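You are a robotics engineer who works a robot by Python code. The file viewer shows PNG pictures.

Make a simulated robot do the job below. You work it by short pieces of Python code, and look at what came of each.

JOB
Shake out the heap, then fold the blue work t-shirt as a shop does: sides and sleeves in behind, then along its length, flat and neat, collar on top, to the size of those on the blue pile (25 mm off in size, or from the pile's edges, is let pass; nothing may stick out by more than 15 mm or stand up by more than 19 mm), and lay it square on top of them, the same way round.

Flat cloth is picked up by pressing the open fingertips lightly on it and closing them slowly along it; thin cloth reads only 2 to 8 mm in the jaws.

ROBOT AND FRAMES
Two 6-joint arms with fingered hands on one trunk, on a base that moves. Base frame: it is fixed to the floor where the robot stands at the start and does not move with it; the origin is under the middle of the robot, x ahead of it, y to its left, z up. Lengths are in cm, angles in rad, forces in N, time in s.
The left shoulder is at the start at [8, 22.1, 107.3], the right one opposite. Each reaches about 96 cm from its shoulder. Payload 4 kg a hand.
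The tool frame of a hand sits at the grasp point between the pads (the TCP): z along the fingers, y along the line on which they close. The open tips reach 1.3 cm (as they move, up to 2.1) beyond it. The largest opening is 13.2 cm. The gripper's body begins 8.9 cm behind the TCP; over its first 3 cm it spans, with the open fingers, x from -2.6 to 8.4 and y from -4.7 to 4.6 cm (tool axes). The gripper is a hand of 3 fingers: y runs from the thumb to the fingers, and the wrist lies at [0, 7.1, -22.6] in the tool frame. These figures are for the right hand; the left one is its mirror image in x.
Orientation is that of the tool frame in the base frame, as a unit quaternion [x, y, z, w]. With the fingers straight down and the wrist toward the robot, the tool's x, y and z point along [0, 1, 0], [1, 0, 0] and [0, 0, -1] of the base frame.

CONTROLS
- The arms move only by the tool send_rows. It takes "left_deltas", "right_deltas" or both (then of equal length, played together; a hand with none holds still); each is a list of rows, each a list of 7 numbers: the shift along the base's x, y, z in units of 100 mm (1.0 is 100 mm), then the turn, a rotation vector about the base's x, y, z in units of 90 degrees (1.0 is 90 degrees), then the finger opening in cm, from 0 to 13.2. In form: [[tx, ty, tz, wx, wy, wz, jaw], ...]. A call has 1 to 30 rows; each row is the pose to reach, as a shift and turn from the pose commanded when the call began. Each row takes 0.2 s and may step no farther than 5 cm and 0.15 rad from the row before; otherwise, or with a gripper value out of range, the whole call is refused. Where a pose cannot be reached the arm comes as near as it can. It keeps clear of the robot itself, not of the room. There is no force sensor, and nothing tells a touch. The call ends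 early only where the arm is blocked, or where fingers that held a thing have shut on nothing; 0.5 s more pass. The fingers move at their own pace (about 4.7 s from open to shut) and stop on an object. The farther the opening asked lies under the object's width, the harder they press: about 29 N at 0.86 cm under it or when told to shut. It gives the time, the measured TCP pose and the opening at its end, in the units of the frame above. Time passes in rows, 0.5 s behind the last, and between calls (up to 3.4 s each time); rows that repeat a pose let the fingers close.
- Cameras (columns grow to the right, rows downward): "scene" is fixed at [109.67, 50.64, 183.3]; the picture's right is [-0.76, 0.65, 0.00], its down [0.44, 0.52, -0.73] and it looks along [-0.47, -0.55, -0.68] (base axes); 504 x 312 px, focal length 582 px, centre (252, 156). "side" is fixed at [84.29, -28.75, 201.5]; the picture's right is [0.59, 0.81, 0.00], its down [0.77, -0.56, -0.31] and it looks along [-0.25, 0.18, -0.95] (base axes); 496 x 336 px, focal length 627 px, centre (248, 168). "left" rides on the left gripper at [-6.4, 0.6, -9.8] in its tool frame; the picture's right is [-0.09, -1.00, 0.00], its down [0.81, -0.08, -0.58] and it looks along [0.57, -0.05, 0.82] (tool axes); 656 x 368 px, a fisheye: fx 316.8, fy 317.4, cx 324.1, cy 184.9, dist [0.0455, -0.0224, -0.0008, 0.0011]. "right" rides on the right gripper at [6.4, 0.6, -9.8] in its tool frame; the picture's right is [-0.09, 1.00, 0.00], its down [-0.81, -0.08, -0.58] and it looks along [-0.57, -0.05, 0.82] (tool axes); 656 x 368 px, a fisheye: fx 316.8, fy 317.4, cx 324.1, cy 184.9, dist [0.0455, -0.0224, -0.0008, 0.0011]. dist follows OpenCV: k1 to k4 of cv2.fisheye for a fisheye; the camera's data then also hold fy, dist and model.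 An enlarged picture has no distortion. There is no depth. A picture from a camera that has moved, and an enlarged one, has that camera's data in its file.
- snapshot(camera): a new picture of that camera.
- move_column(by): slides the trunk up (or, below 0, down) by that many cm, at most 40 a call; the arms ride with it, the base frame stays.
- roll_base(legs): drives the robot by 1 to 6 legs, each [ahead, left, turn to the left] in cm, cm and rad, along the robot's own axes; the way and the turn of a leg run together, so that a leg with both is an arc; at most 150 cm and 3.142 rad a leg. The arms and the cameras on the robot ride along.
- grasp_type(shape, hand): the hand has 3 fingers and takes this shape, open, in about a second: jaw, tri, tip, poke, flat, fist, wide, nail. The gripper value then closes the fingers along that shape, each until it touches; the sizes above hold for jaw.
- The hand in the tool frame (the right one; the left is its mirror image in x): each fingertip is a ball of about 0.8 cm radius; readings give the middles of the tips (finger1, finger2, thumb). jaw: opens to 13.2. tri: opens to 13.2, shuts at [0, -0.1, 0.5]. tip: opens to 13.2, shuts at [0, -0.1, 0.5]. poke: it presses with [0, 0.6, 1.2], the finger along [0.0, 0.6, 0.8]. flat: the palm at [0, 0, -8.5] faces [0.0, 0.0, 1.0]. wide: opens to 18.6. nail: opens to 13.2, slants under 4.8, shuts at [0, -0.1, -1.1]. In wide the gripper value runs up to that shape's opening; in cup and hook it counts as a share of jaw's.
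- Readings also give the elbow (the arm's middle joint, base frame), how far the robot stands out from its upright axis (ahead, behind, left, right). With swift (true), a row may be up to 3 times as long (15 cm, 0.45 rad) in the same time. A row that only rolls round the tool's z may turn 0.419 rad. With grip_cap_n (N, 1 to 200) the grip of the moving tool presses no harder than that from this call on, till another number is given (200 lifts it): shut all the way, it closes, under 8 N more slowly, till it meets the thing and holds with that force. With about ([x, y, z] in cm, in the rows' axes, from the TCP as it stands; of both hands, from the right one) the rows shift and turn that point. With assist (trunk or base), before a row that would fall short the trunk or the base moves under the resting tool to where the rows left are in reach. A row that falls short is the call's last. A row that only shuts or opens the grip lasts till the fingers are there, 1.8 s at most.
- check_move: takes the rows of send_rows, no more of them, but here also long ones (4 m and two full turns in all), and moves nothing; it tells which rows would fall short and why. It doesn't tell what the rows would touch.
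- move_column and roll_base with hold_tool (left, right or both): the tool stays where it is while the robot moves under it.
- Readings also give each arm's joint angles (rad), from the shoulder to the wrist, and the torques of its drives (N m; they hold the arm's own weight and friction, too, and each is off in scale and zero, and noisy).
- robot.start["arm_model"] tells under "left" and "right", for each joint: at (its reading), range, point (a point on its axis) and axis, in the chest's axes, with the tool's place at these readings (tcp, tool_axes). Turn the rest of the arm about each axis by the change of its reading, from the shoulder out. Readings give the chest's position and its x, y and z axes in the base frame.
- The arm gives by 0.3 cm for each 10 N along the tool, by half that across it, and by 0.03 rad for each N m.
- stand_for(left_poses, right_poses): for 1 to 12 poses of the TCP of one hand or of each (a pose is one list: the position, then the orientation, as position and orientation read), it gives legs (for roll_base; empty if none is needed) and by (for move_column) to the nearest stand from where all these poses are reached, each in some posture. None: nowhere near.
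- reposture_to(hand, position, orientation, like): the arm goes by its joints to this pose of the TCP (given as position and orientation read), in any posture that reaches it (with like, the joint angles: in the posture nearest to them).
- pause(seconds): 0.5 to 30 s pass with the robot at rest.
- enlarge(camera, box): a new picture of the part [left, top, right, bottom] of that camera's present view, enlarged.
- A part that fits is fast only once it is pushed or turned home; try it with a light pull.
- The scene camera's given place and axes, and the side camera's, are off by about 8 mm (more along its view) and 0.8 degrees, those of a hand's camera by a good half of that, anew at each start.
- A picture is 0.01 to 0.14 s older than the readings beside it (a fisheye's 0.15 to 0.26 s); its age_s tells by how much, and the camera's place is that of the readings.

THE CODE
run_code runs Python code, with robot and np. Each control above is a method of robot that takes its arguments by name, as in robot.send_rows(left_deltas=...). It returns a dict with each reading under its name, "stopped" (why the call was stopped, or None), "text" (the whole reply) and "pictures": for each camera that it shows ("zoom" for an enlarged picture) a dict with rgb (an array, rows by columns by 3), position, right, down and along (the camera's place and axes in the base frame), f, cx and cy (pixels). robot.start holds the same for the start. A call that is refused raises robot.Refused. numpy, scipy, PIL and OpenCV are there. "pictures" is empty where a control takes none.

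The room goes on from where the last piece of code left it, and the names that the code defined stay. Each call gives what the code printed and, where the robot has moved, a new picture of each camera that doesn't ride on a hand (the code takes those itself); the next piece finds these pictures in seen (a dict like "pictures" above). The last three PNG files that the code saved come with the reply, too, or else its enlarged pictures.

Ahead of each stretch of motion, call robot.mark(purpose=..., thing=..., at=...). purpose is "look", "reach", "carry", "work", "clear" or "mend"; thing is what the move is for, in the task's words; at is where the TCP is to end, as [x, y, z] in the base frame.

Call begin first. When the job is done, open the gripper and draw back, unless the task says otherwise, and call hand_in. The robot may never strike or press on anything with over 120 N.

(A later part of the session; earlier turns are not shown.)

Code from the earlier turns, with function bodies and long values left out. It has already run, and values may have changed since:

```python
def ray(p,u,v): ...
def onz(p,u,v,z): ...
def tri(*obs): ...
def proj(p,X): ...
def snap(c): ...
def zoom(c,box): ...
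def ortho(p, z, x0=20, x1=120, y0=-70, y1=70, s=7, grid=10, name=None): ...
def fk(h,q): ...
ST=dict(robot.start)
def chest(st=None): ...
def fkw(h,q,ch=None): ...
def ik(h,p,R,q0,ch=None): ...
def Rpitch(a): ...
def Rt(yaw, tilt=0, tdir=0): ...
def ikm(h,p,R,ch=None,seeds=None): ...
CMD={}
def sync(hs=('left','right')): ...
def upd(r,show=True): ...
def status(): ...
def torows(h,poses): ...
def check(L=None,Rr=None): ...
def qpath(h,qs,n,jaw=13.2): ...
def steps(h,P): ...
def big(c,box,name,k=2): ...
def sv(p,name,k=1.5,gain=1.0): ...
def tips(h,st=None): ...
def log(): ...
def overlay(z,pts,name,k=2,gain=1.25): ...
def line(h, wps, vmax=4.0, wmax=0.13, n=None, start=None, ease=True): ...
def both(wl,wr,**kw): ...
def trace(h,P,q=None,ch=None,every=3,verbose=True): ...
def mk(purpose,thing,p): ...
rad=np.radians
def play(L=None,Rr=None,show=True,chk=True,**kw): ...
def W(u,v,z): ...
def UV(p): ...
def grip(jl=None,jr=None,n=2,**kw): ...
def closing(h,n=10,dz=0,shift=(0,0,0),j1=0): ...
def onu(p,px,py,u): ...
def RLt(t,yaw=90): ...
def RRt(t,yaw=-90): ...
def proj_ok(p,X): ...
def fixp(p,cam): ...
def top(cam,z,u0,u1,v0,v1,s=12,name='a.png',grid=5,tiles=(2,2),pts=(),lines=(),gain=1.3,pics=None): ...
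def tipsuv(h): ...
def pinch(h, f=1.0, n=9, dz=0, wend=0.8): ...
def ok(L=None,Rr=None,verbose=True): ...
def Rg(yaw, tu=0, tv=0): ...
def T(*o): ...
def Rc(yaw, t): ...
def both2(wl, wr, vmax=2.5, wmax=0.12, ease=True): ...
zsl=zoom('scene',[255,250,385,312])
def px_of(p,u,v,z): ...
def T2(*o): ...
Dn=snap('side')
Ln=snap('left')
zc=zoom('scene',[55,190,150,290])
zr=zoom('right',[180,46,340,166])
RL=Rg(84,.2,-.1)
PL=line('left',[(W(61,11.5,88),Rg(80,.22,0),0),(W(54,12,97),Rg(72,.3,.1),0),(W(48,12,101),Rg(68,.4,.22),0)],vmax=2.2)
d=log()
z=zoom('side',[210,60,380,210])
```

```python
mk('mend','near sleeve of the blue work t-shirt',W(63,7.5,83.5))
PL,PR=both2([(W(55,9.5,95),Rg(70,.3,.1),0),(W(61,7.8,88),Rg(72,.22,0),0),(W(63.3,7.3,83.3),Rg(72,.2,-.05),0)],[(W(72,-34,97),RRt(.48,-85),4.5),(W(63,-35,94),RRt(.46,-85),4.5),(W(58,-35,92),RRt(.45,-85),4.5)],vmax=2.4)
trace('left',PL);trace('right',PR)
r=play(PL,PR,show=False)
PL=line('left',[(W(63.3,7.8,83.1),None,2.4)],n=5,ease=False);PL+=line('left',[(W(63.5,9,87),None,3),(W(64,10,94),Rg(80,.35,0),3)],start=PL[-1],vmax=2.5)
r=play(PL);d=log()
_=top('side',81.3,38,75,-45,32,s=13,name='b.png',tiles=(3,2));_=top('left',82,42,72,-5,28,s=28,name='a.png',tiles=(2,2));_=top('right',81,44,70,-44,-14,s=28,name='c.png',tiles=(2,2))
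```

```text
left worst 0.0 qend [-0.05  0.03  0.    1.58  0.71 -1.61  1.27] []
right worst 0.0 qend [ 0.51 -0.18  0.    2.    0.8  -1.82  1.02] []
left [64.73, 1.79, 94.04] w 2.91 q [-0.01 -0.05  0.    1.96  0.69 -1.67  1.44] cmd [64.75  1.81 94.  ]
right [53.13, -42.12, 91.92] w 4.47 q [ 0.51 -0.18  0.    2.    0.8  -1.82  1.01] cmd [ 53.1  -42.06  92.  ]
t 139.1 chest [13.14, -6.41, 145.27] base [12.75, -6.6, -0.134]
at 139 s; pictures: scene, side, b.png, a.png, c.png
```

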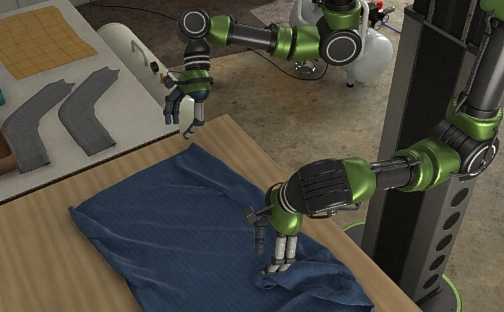

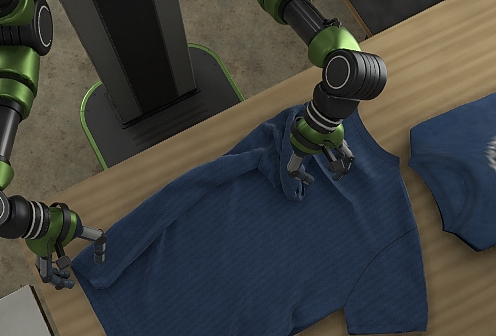

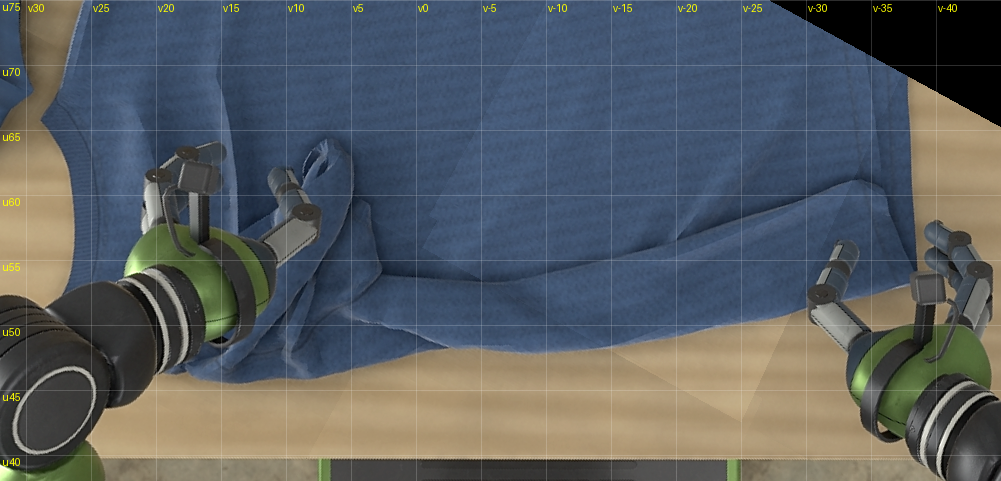

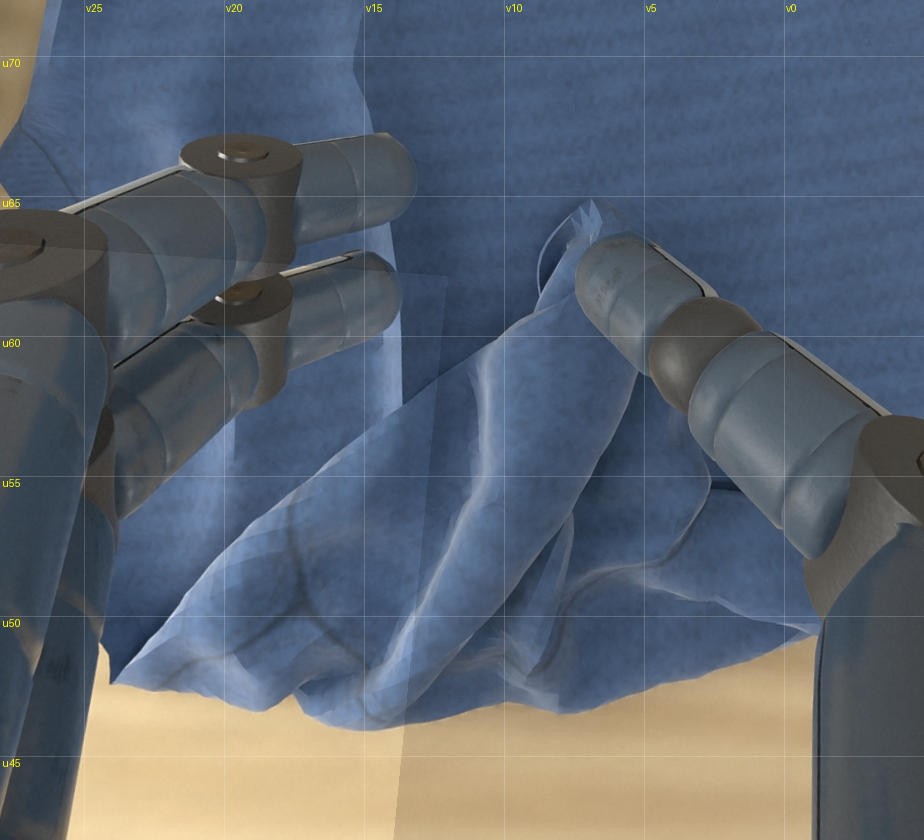

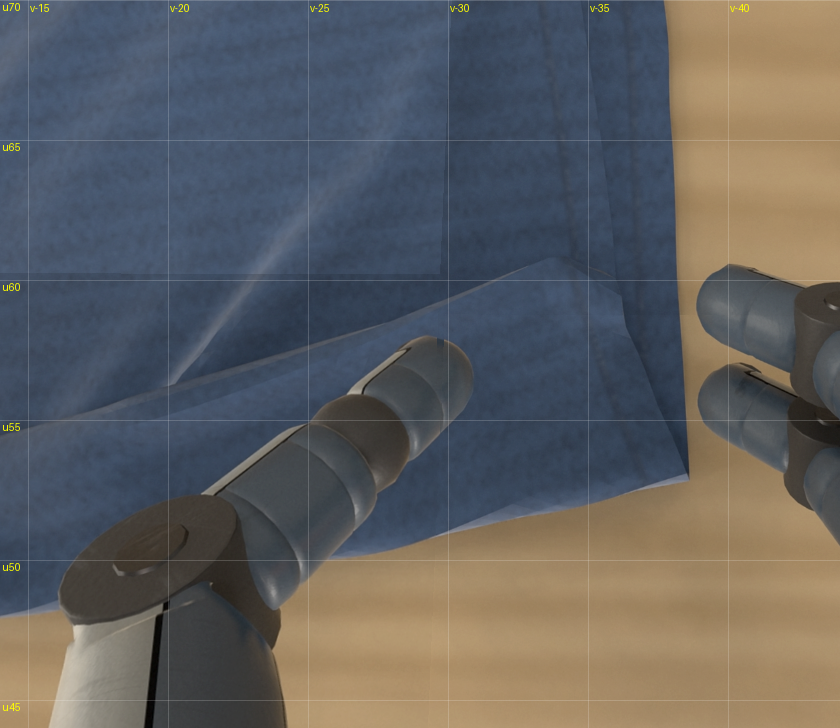

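```python
Dn=snap('side');Sn=snap('scene');Ln=snap('left');Rn=snap('right')
def zat(cam,p,u,v,z,half,name,k=2,gain=1.3):
    c=proj(p,W(u,v,z));h0,w0=p['rgb'].shape[:2]
    box=[int(max(0,c[0]-half)),int(max(0,c[1]-half*.7)),int(min(w0,c[0]+half)),int(min(h0,c[1]+half*.7))]
    zz=zoom(cam,box);overlay(zz,[],name,k,gain);return zz
z1=zat('side',Dn,59,7,82,42,'a.png');z2=zat('scene',Sn,59,7,82,42,'b.png');z3=zat('right',Rn,58,7,82,45,'c.png',1.5)
```

```text
at 139 s; pictures: a.png, b.png, c.png
```

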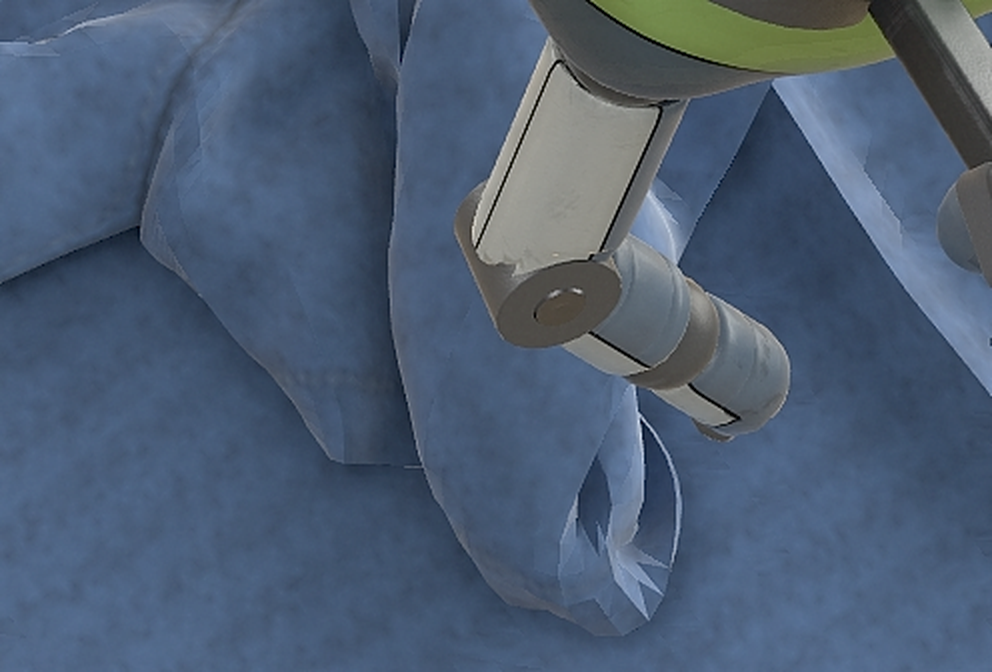

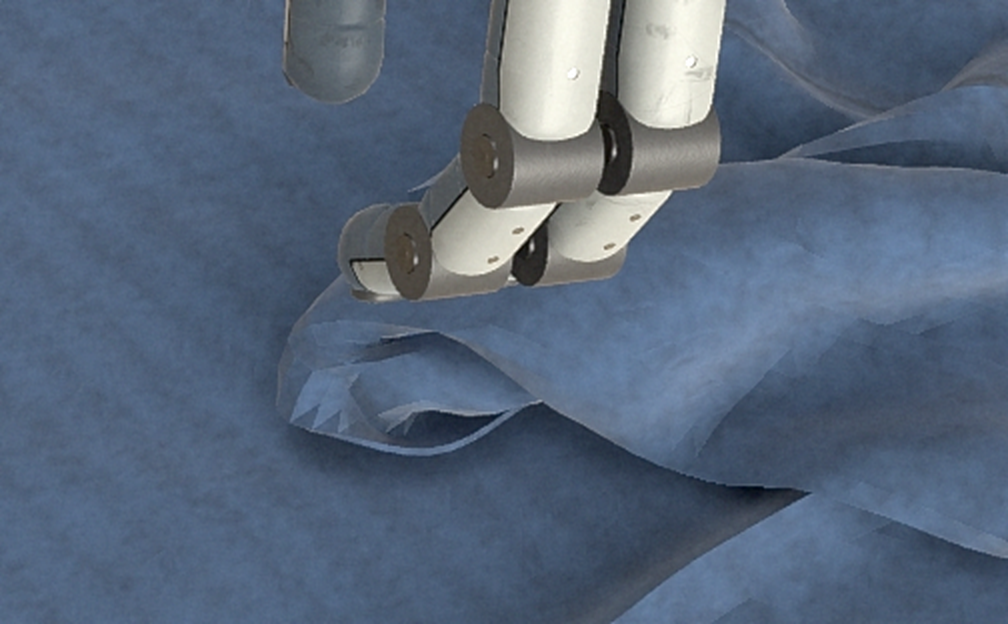

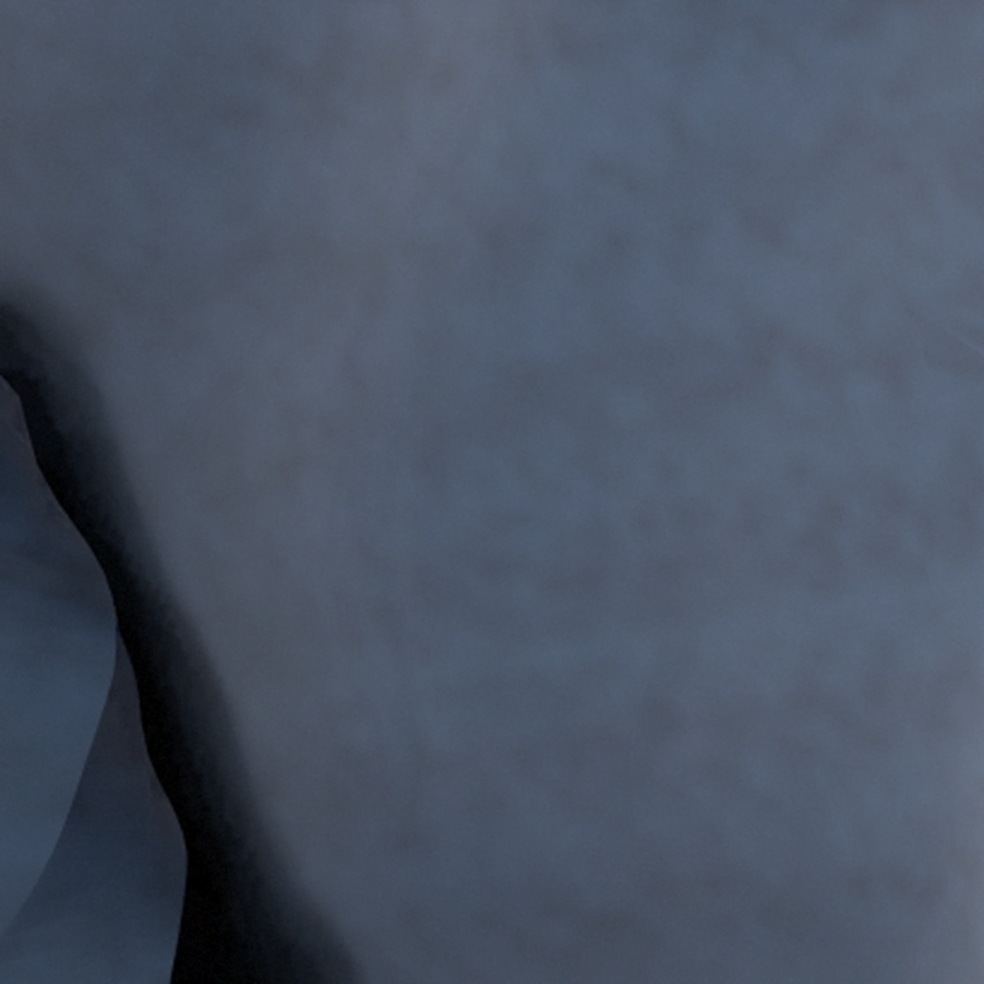

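```python
mk('look','near cuff of the blue work t-shirt',W(69,7,88))
PL=line('left',[(W(69,7,88.5),Rg(88,.12,0),8)],n=10);trace('left',PL)
r=play(PL);d=log();Ln=d['L'];Dn=d['D'];Sn=d['S']
z1=zat('left',Ln,59,7,82,120,'a.png',1.5);z2=zat('side',Dn,57,9,82,55,'b.png');z3=zat('scene',Sn,57,9,82,55,'c.png')
```

```text
left worst 0.0 qend [-0.07  0.19  0.    1.55  0.69 -1.58  1.63] []
left [69.27, -1.83, 88.48] w 8.11 q [-0.07  0.18  0.    1.56  0.69 -1.58  1.63] cmd [69.33 -1.8  88.5 ]
right [53.13, -42.13, 91.92] w 4.47 q [ 0.51 -0.18  0.    2.    0.8  -1.82  1.01] cmd [ 53.1  -42.06  92.  ]
t 141.5 chest [13.2, -6.44, 145.27] base [12.75, -6.6, -0.134]
at 141 s; pictures: scene, side, a.png, b.png, c.png
```

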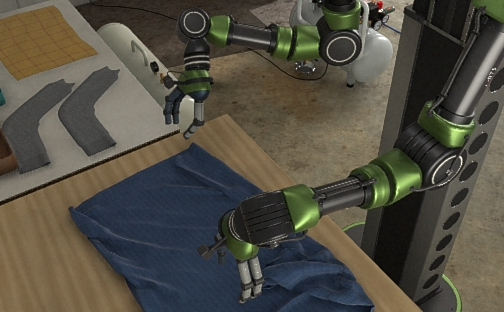

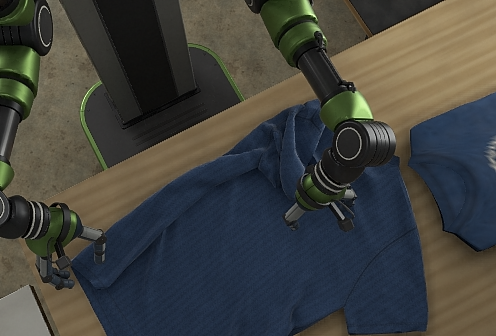

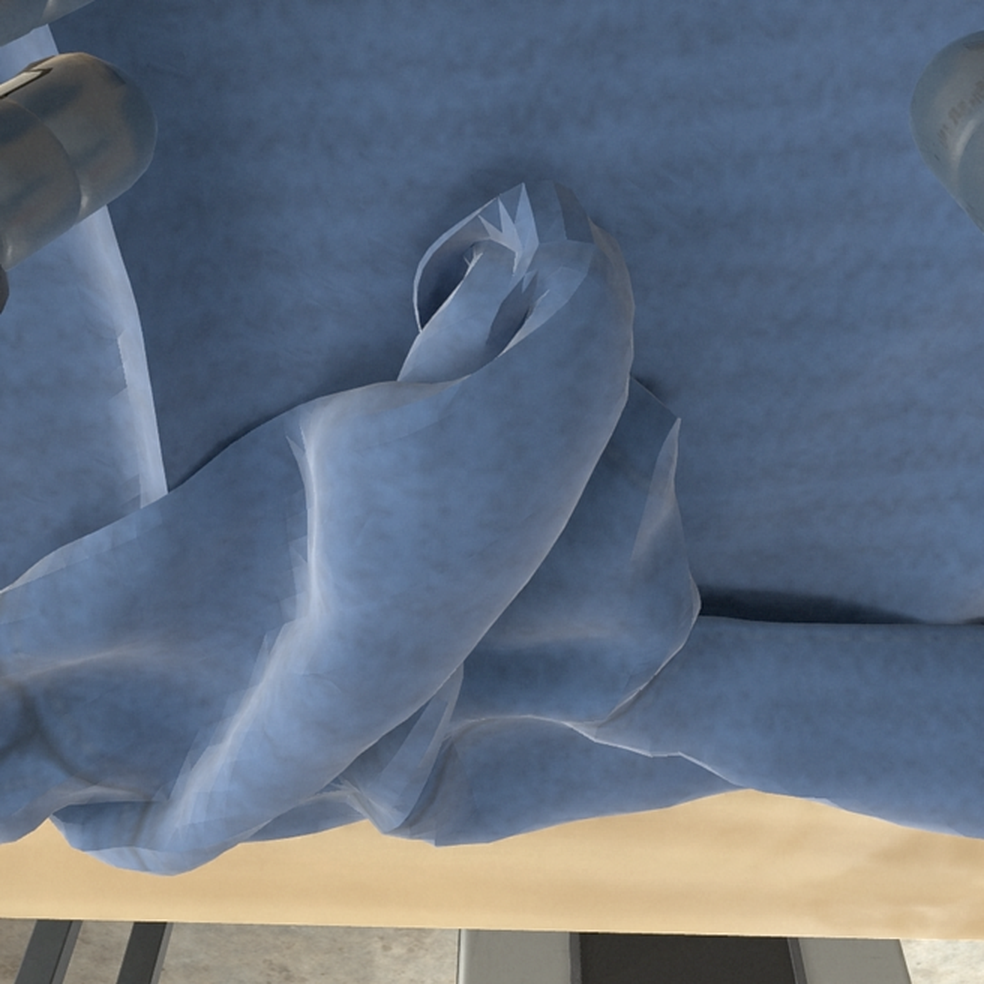

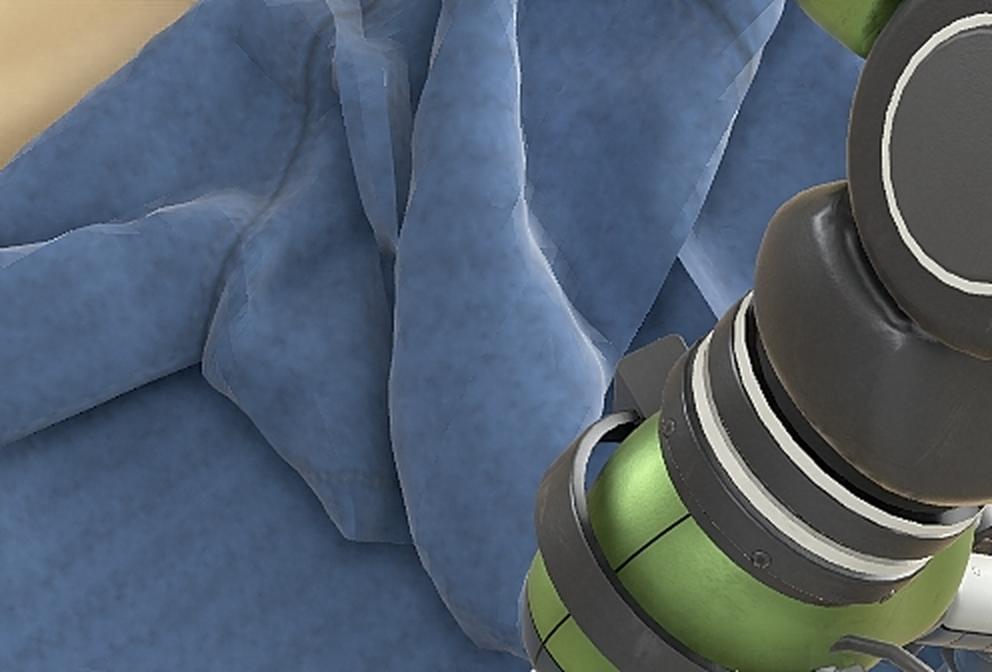

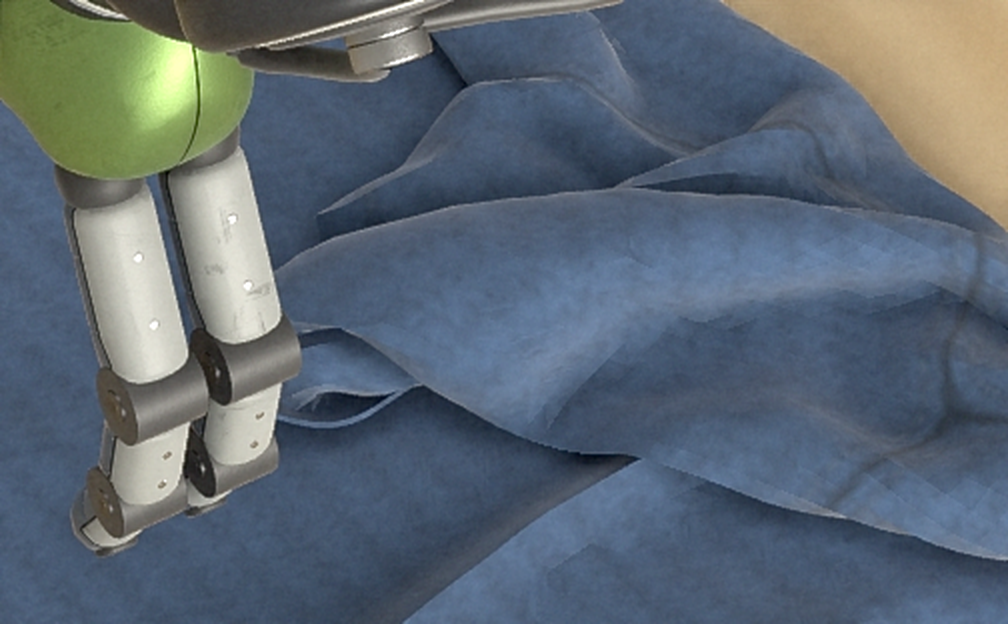

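```python
print('crease start',T2((z1,300/1.5,412/1.5),(z3,545/2,441/2),(z2,606/2,390/2)))
print('edge/ridge cross',T2((z1,165/1.5,493/1.5),(z2,680/2,258/2)))
print('roll kink',T2((z1,315/1.5,600/1.5),(z2,525/2,205/2)))
print('tip',T2((z1,523/1.5,184/1.5),(z3,280/2,420/2)),'bottom corner',T2((z1,680/1.5,418/1.5),(z2,347/2,538/2),(z3,318/2,213/2)))
print('armpit',T2((z1,700/1.5,612/1.5),(z2,203/2,365/2)))
for a,b in[(0,590),(100,535),(200,465),(260,428)]: print(UV(onz(z1,a/1.5,b/1.5,82.2)))
for yaw,t in[(40,.4),(45,.3),(50,.25),(55,.2)]:
    print(yaw,t,ik('left',W(57.5,13.5,82.8),Rc(yaw,t),ST['left_joint angles']))
Rn=d['R'];z4=zat('right',Rn,58,-35,81,70,'a.png',1.5);z5=zat('side',Dn,57,-33,81,42,'b.png');z6=zat('scene',Sn,57,-33,81,42,'c.png')
```

```text
crease start (array([58.22, 11.09, 80.31]), array([0.26, 0.79, 0.64]))
edge/ridge cross (array([57.14, 13.77, 81.38]), array([0.06, 0.06]))
roll kink (array([54.33, 11.02, 81.54]), array([0.15, 0.15]))
tip (array([62.69,  6.69, 79.17]), array([0.7, 0.7])) bottom corner (array([59.23,  3.48, 81.57]), array([0.42, 0.14, 0.53]))
armpit (array([54.16,  2.61, 81.39]), array([0.12, 0.12]))
[55.1  17.15 82.2 ]
[56.74 14.92 82.2 ]
[58.67 12.79 82.2 ]
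[59.64 11.59 82.2 ]
40 0.4 (array([ 0.21, -0.04,  0.  ,  1.6 ,  0.67, -2.  ,  0.5 ]), np.float64(1.5438200252443707e-08))
45 0.3 (array([ 0.17, -0.04,  0.  ,  1.62,  0.66, -1.98,  0.66]), np.float64(6.175339118484393e-12))
50 0.25 (array([ 0.15, -0.04,  0.  ,  1.64,  0.66, -1.95,  0.78]), np.float64(8.326772458464462e-13))
55 0.2 (array([ 0.13, -0.04,  0.  ,  1.64,  0.66, -1.92,  0.89]), np.float64(1.0161493542989323e-09))
at 141 s; pictures: a.png, b.png, c.png
```

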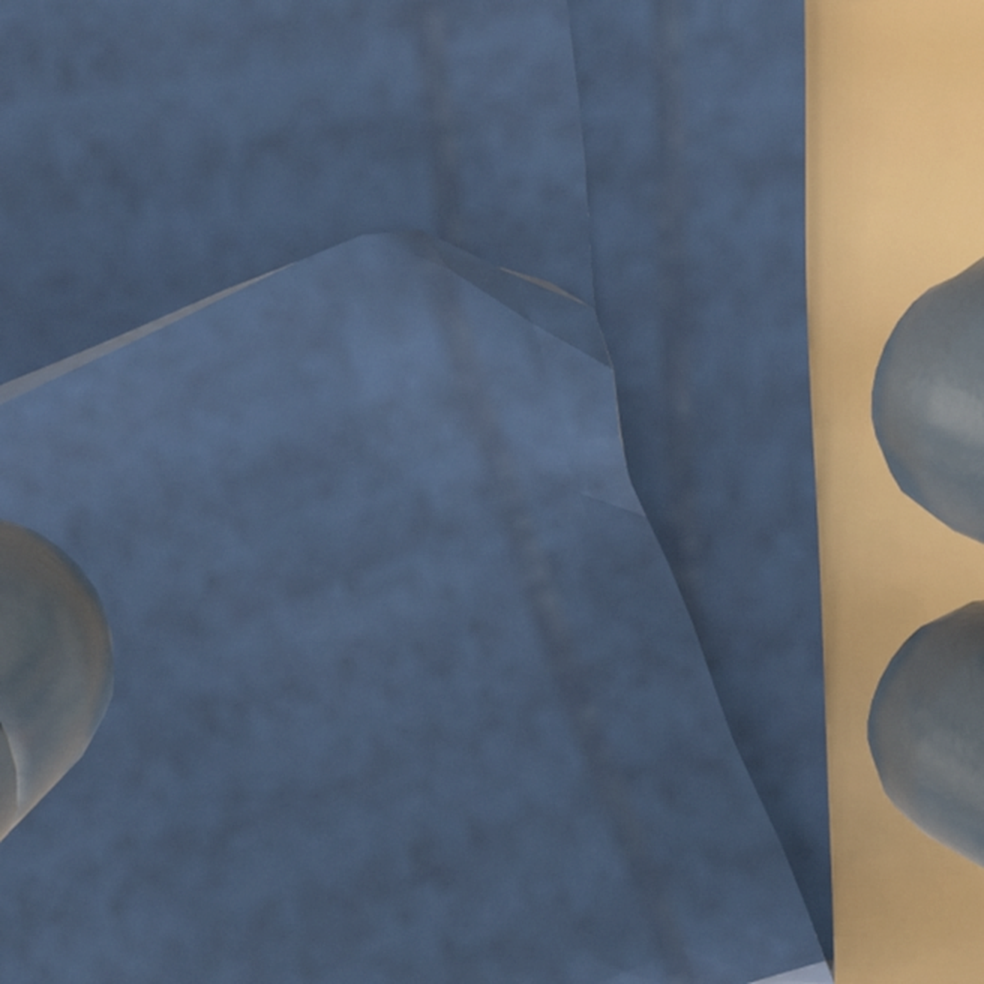

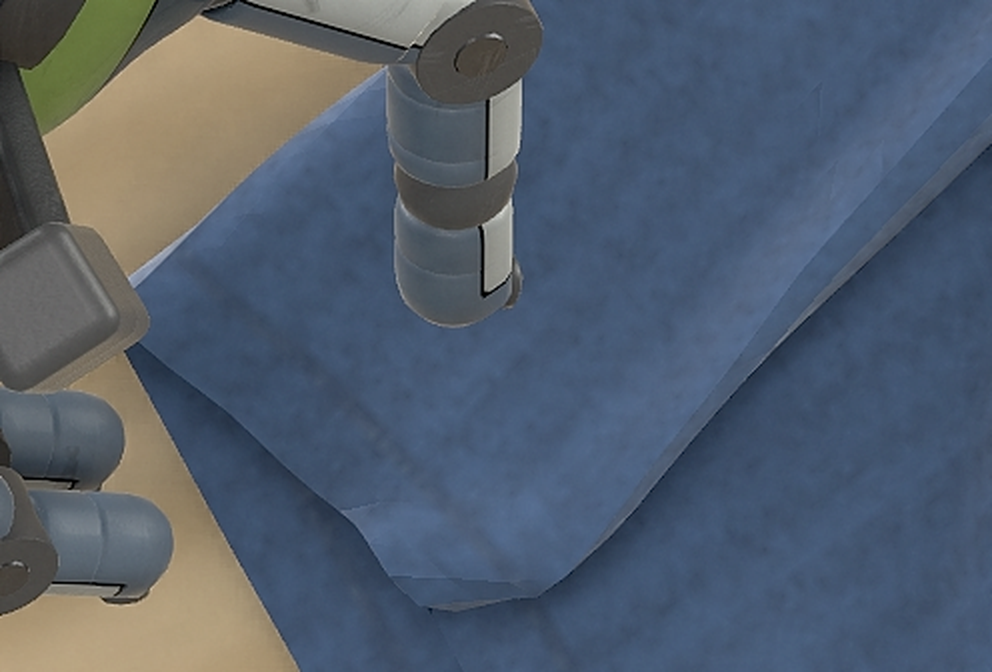

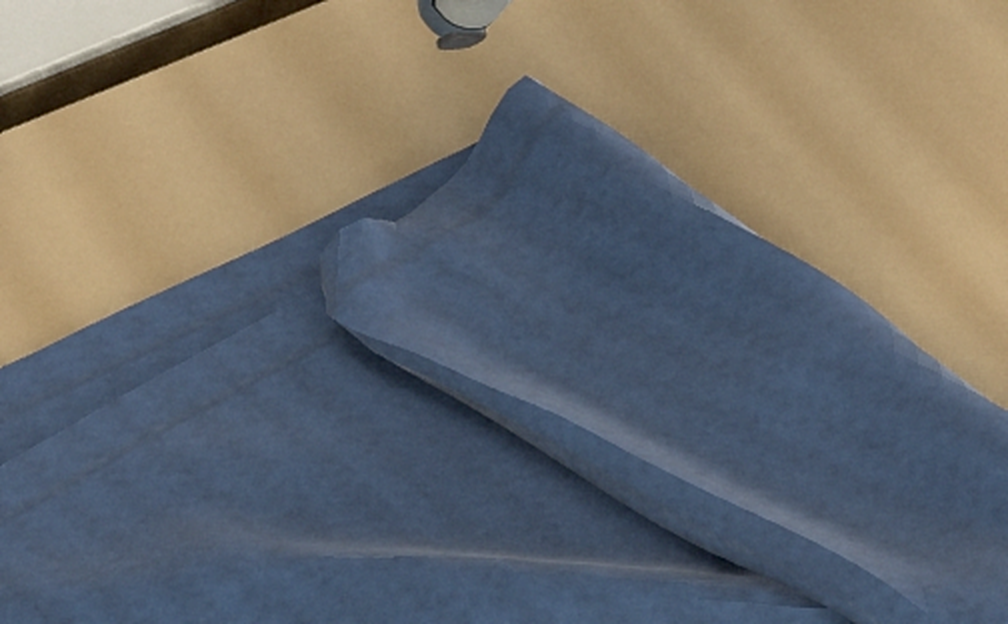

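```python
mk('mend','near side of the blue work t-shirt',W(59.5,7.8,82.6))
r=upd(robot.roll_base(legs=[[-11,0,0]],hold_tool='right'),False);sync();status();print(UV(np.array(ST['chest position'])))
RL=Rc(64,.15);RR=Rc(-80,.2)
PL,PR=both2([(W(59.3,8,86),RL,5.4),(W(59.3,8,82.75),RL,5.4)],[(W(58.6,-35.6,86),RR,3.6),(W(58.6,-35.6,82.45),RR,3.6)],vmax=2)
trace('left',PL);trace('right',PR)
r=play(PL,PR);print(tipsuv('left'),tipsuv('right'));d=log();sv(d['L'],'l.png');sv(d['R'],'r.png')
```

```text
left [58.52, -0.25, 88.47] w 8.11 q [-0.07  0.18  0.    1.56  0.69 -1.58  1.63] cmd [58.52 -0.25 88.47]
right [53.39, -41.98, 91.86] w 4.47 q [ 0.38  0.08  0.    1.73  0.78 -1.72  1.09] cmd [ 53.39 -41.98  91.86]
t 144.4 chest [2.46, -5.05, 145.27] base [2.01, -4.59, -0.128]
[  3.08  -4.7  145.27]
left worst 0.0 qend [-0.03  0.3   0.    1.22  0.69 -1.69  1.12] []
right worst 0.0 qend [ 0.35  0.27  0.    1.25  0.69 -1.73  1.  ] []
left [59.82, 0.45, 82.81] w 5.4 q [-0.03  0.29  0.    1.24  0.7  -1.7   1.12] cmd [59.84  0.42 82.75]
right [53.57, -42.71, 82.48] w 3.65 q [ 0.36  0.26  0.    1.27  0.7  -1.73  1.  ] cmd [ 53.62 -42.74  82.45]
t 146.7 chest [2.48, -5.05, 145.27] base [2.01, -4.59, -0.128]
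[[61.9  10.58 82.5 ]
 [59.84 11.63 82.1 ]
 [57.75  4.72 82.42]] [[ 60.33 -37.88  82.21]
 [ 57.93 -38.35  81.72]
 [ 58.19 -32.85  82.12]]
at 147 s; pictures: scene, side, l.png, r.png
```

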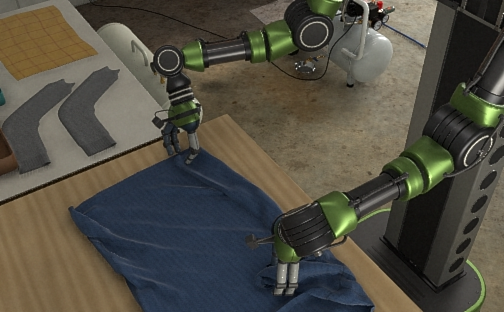

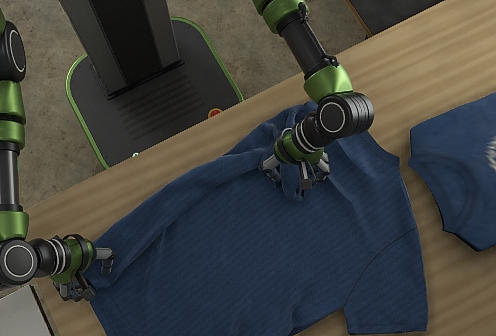

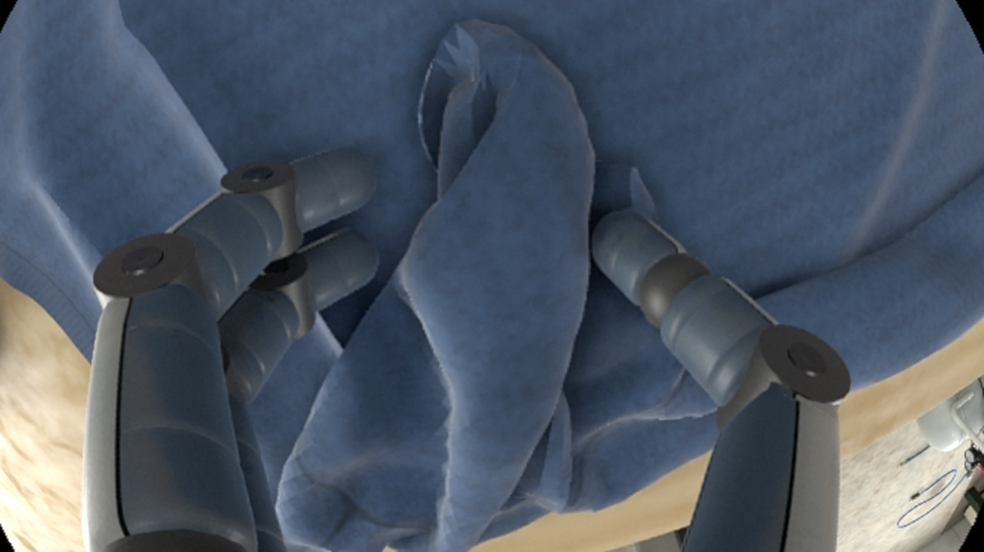

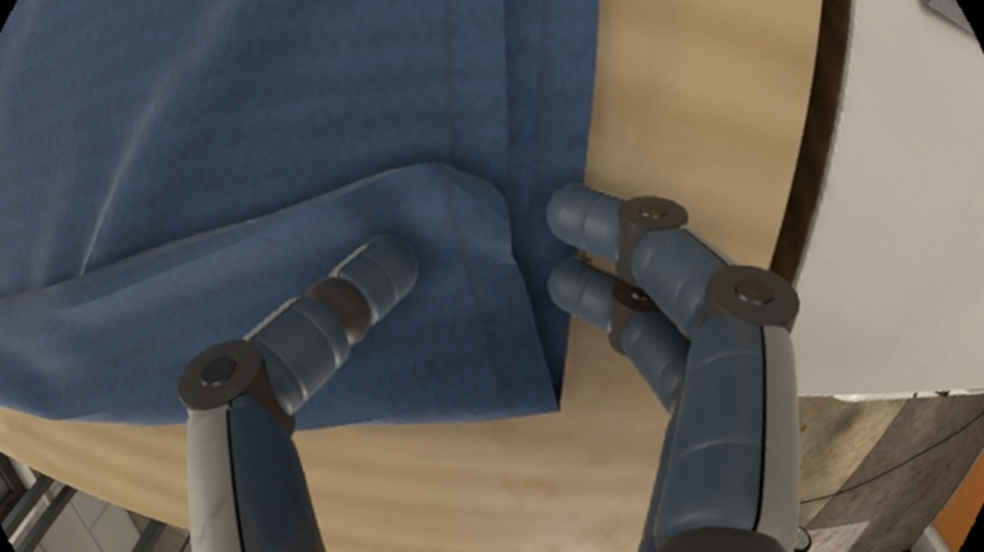

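```python
mk('mend','near side of the blue work t-shirt',CMD['left'][0])
r=play(pinch('left',0,n=10),pinch('right',.3,n=10,dz=-.1),chk=False,grip_cap_n=10);d=log();sv(d['L'],'l.png');sv(d['R'],'r.png');print(tipsuv('left'),tipsuv('right'))
```

```text
left [59.81, 0.46, 82.81] w 0.98 q [-0.03  0.29  0.    1.24  0.7  -1.7   1.12] cmd [59.84  0.42 82.75]
right [53.57, -42.29, 82.42] w 0.22 q [ 0.35  0.26  0.    1.27  0.7  -1.72  1.01] cmd [ 53.6  -42.32  82.35]
t 151.3 chest [2.46, -5.05, 145.27] base [2.01, -4.59, -0.128]
[[60.77  8.41 82.62]
 [58.69  9.38 82.23]
 [58.88  7.17 82.68]] [[ 59.8  -35.43  82.32]
 [ 57.41 -35.74  81.9 ]
 [ 58.41 -34.66  82.37]]
at 151 s; pictures: scene, side, l.png, r.png
```

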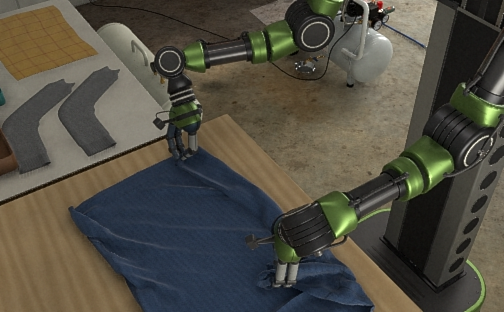

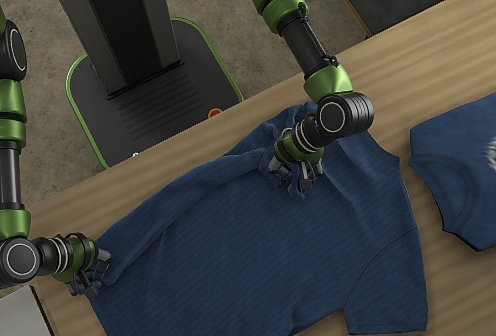

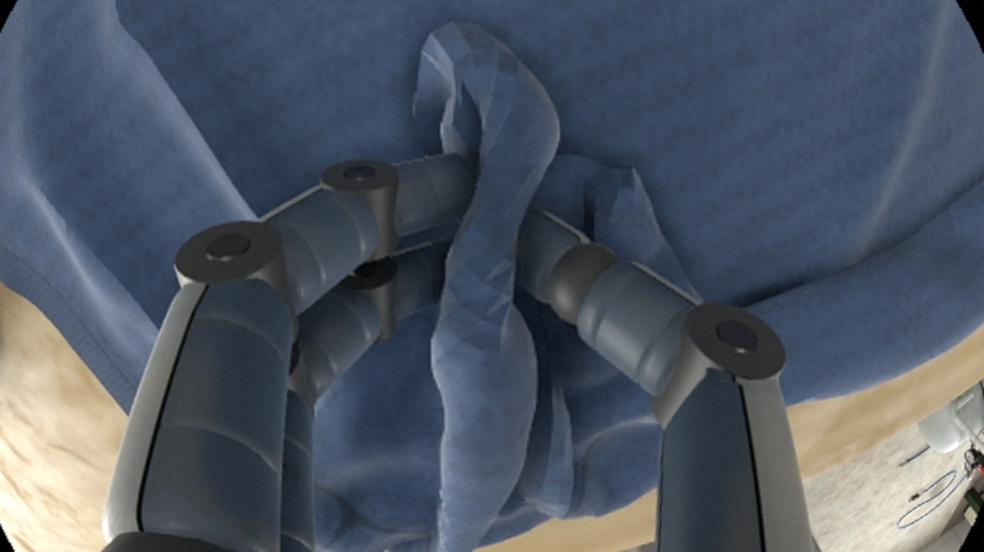

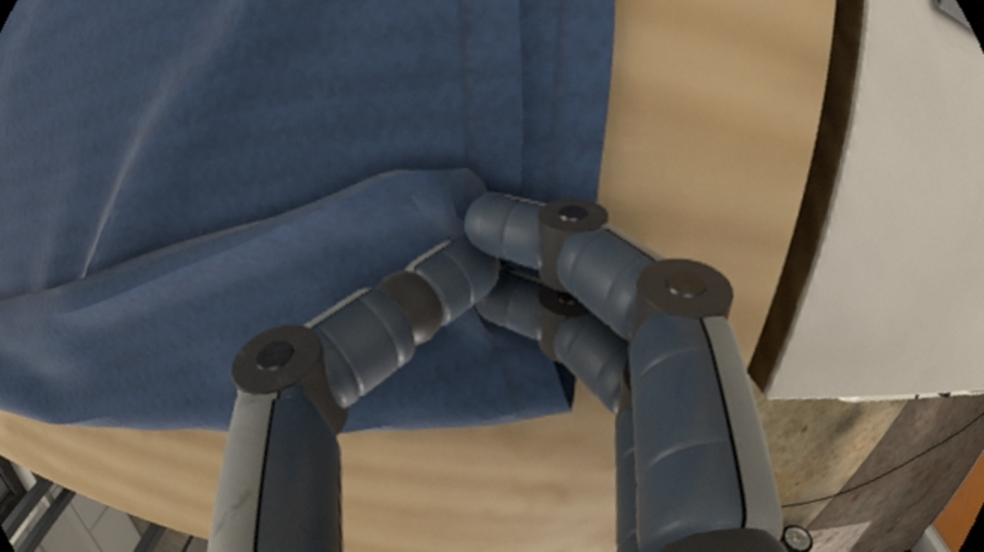

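```python
mk('mend','near side of the blue work t-shirt',W(33,8,85))
wl=[(W(56,8.3,89),Rc(68,.2),0),(W(46,9,93.5),Rg(80,.25,.05),0),(W(37,9,90),Rg(85,.15,.12),0),(W(33,8.5,84),Rg(88,.1,.15),0)]
wr=[(W(57,-36.3,85.5),Rc(-80,.25),0),(W(52,-38,87),Rc(-82,.35),0),(W(47.5,-39,85.3),Rc(-82,.35),0),(W(45.3,-39.5,83),Rc(-82,.3),0)]
PL,PR=both2(wl,wr,vmax=2.2);trace('left',PL);trace('right',PR)
r=play(PL,PR);d=log();sv(d['L'],'l.png');sv(d['R'],'r.png')
_=top('side',80.8,25,100,-47,35,s=12,name='b.png',tiles=(3,2))
```

```text
left worst 0.0 qend [-0.26 -0.47  0.    2.07  0.52 -1.41  1.72] []
right worst 0.0 qend [ 0.62 -0.07  0.    1.66  0.71 -1.87  0.82] []
STOPPED: stopped in row 9 (right hand): the held thing left the tool; the commanded pose is now the measured one
left [50.36, 2.48, 92.85] w 0.95 q [-0.05 -0.05  0.    1.96  0.68 -1.78  1.49] cmd [50.36  2.48 92.85]
right [48.67, -43.96, 86.84] w 0.0 q [ 0.47  0.09  0.    1.6   0.75 -1.83  0.98] cmd [ 48.67 -43.96  86.84]
t 153.6 chest [2.31, -5.02, 145.27] base [2.01, -4.59, -0.128]
Traceback (most recent call last):
  File "code67", line 6, in <module>
    r=play(PL,PR);d=log();sv(d['L'],'l.png');sv(d['R'],'r.png')
  File "code19", line 19, in play
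    sync(P.keys());status();raise RuntimeError('ENDED EARLY %s %s'%(r.get('stopped'),bad))
                            ^^^^^^^^^^^^^^^^^^^^^^^^^^^^^^^^^^^^^^^^^^^^^^^^^^^^^^^^^^^^^^
RuntimeError: ENDED EARLY stopped in row 9 (right hand): the held thing left the tool; the commanded pose is now the measured one []
at 154 s; pictures: scene, side
```

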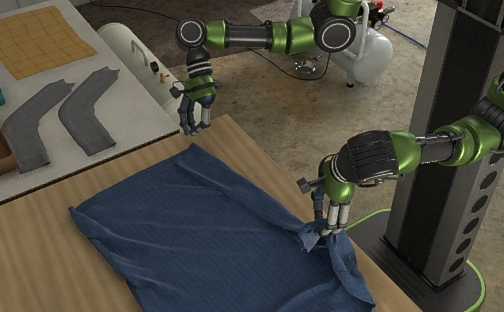

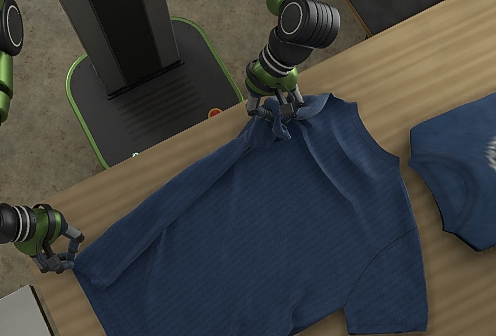

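```python
CMD['left'][2]=0
Dn=snap('side');Rn=snap('right')
_=top('right',81.3,44,70,-44,-14,s=28,name='c.png',tiles=(2,2))
def Ry(yaw,lean=0,t=0):
    # closing axis at heading yaw; lean>0 raises the fingers' side; t leans about the closing axis away from the robot
    a=rad(yaw);b=a-np.pi/2
    if np.cos(b)<0:b+=np.pi
    return Rg(yaw,lean*np.cos(a)+t*np.cos(b),lean*np.sin(a)+t*np.sin(b))
RR=Ry(-158,.11)
PR=line('right',[(W(57.5,-33,87.5),RR,3.8)]);trace('right',PR)
mk('mend','near hem corner of the blue work t-shirt',W(58.7,-31.8,82.4))
r=play(None,PR,grip_cap_n=200);d=log();_=top('right',81.5,48,68,-42,-20,s=36,name='a.png',tiles=(2,2))
```

```text
right worst 0.0 qend [ 0.18  0.14  0.    1.6   0.32 -1.24  2.55] []
left [50.35, 2.49, 92.85] w 0.95 q [-0.05 -0.06  0.    1.96  0.68 -1.78  1.49] cmd [50.36  2.48 92.85]
right [52.88, -39.97, 87.46] w 3.72 q [ 0.18  0.13  0.    1.61  0.32 -1.25  2.55] cmd [ 52.86 -40.02  87.5 ]
t 156.9 chest [2.38, -5.01, 145.27] base [2.01, -4.59, -0.128]
at 157 s; pictures: scene, side, c.png, a.png
```

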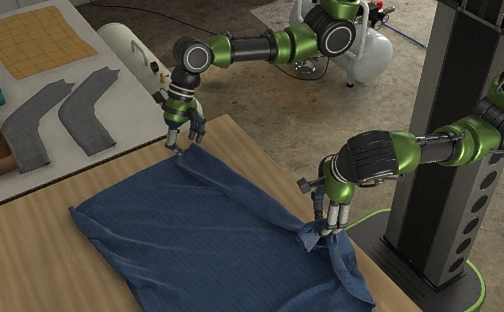

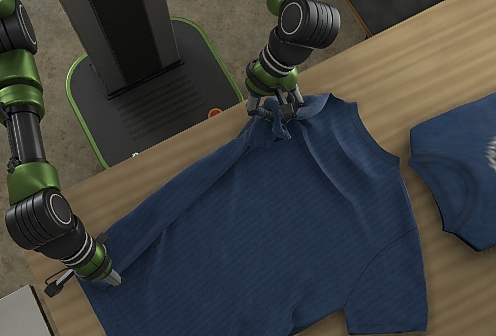

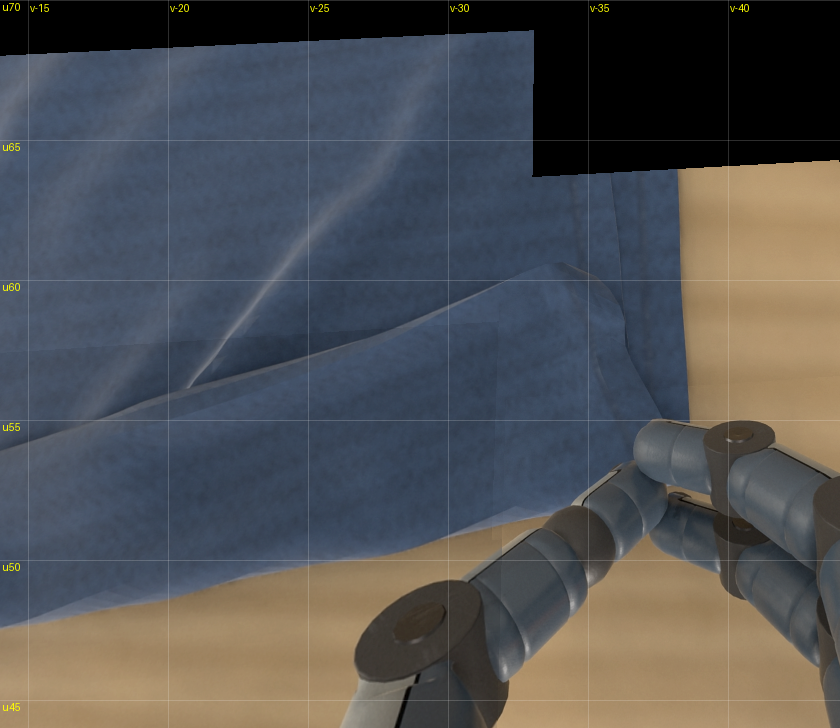

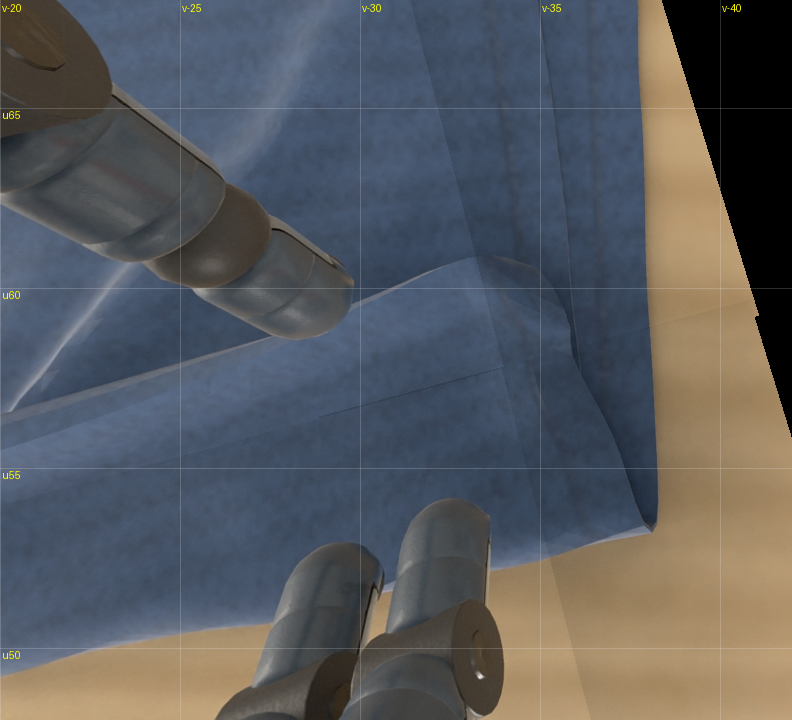

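```python
RR=Ry(-160,.07)
r=play(None,line('right',[(W(59.2,-32.4,84.5),RR,3.8),(W(59.2,-32.4,82.25),RR,3.8)],vmax=1.5));print(tipsuv('right'))
r=play(None,pinch('right',0,n=8),chk=False);print(tipsuv('right'));d=log();sv(d['R'],'r.png')
```

```text
left [50.35, 2.49, 92.85] w 0.95 q [-0.05 -0.06  0.    1.96  0.68 -1.78  1.49] cmd [50.36  2.48 92.85]
right [54.65, -39.61, 82.27] w 3.72 q [ 0.17  0.16  0.    1.42  0.34 -1.05  2.53] cmd [ 54.62 -39.64  82.25]
t 158.5 chest [2.39, -5.01, 145.27] base [2.01, -4.59, -0.128]
[[ 57.06 -34.44  81.95]
 [ 56.25 -32.19  81.89]
 [ 61.79 -31.36  81.67]]
left [50.35, 2.5, 92.85] w 0.95 q [-0.05 -0.06  0.    1.96  0.68 -1.78  1.49] cmd [50.36  2.48 92.85]
right [54.65, -39.61, 82.27] w 0.97 q [ 0.17  0.16  0.    1.42  0.34 -1.04  2.53] cmd [ 54.62 -39.64  82.25]
t 160.9 chest [2.38, -5.01, 145.27] base [2.01, -4.59, -0.128]
[[ 59.07 -33.79  82.16]
 [ 58.21 -31.44  82.13]
 [ 59.7  -32.22  82.34]]
at 161 s; pictures: scene, side, r.png
```

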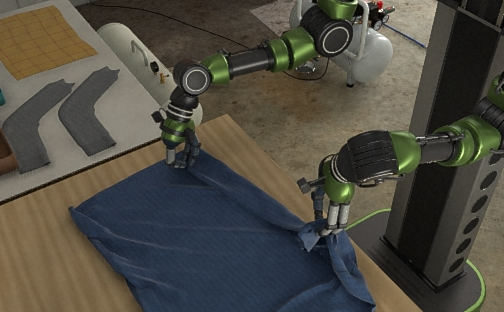

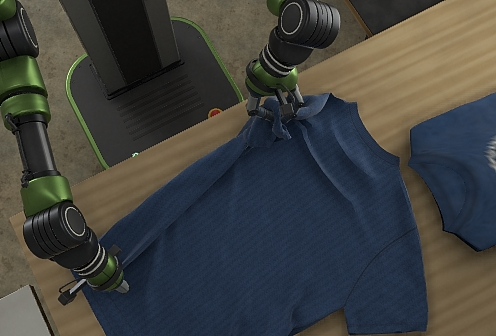

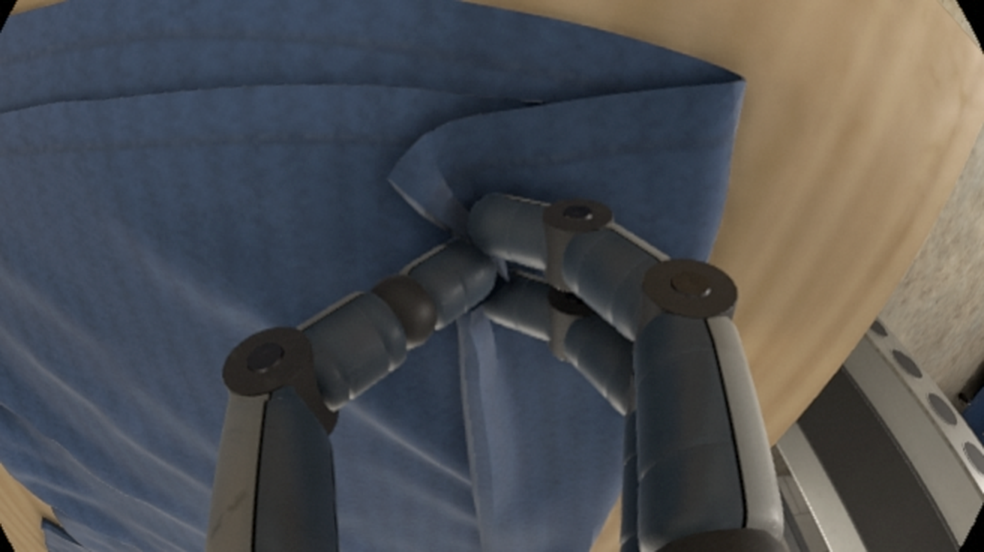

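```python
mk('mend','near side of the blue work t-shirt',W(33,8,85))
wl=[(W(49,9,93.3),Rg(78,.25,.04),0),(W(44,9,93),Rg(80,.25,.05),0),(W(37,9,90),Rg(85,.15,.12),0),(W(33,8.5,84),Rg(88,.1,.15),0)]
wr=[(W(57.5,-33.2,85.5),Ry(-163,0),0),(W(52,-34.8,87.5),Ry(-168,-.1),0),(W(47.3,-35.8,85.6),Ry(-172,-.15),0),(W(44.8,-36.3,83),Ry(-174,-.15),0)]
PL,PR=both2(wl,wr,vmax=2.2);trace('left',PL);trace('right',PR)
r=play(PL,PR);d=log();sv(d['L'],'l.png');sv(d['R'],'r.png')
_=top('side',80.8,25,100,-47,35,s=12,name='b.png',tiles=(3,2))
```

```text
left worst 0.0 qend [-0.26 -0.46  0.    2.06  0.52 -1.41  1.72] []
right worst 0.0 qend [ 0.42 -0.32  0.    1.87  0.52 -0.85  2.41] []
left [33.82, 4.27, 84.03] w 0.94 q [-0.26 -0.47  0.    2.07  0.52 -1.4   1.72] cmd [33.81  4.25 84.  ]
right [39.82, -41.67, 83.06] w 0.91 q [ 0.42 -0.32  0.    1.88  0.52 -0.86  2.41] cmd [ 39.84 -41.68  83.  ]
t 164.6 chest [2.2, -4.97, 145.27] base [2.01, -4.59, -0.128]
at 165 s; pictures: scene, side, l.png, r.png, b.png
```

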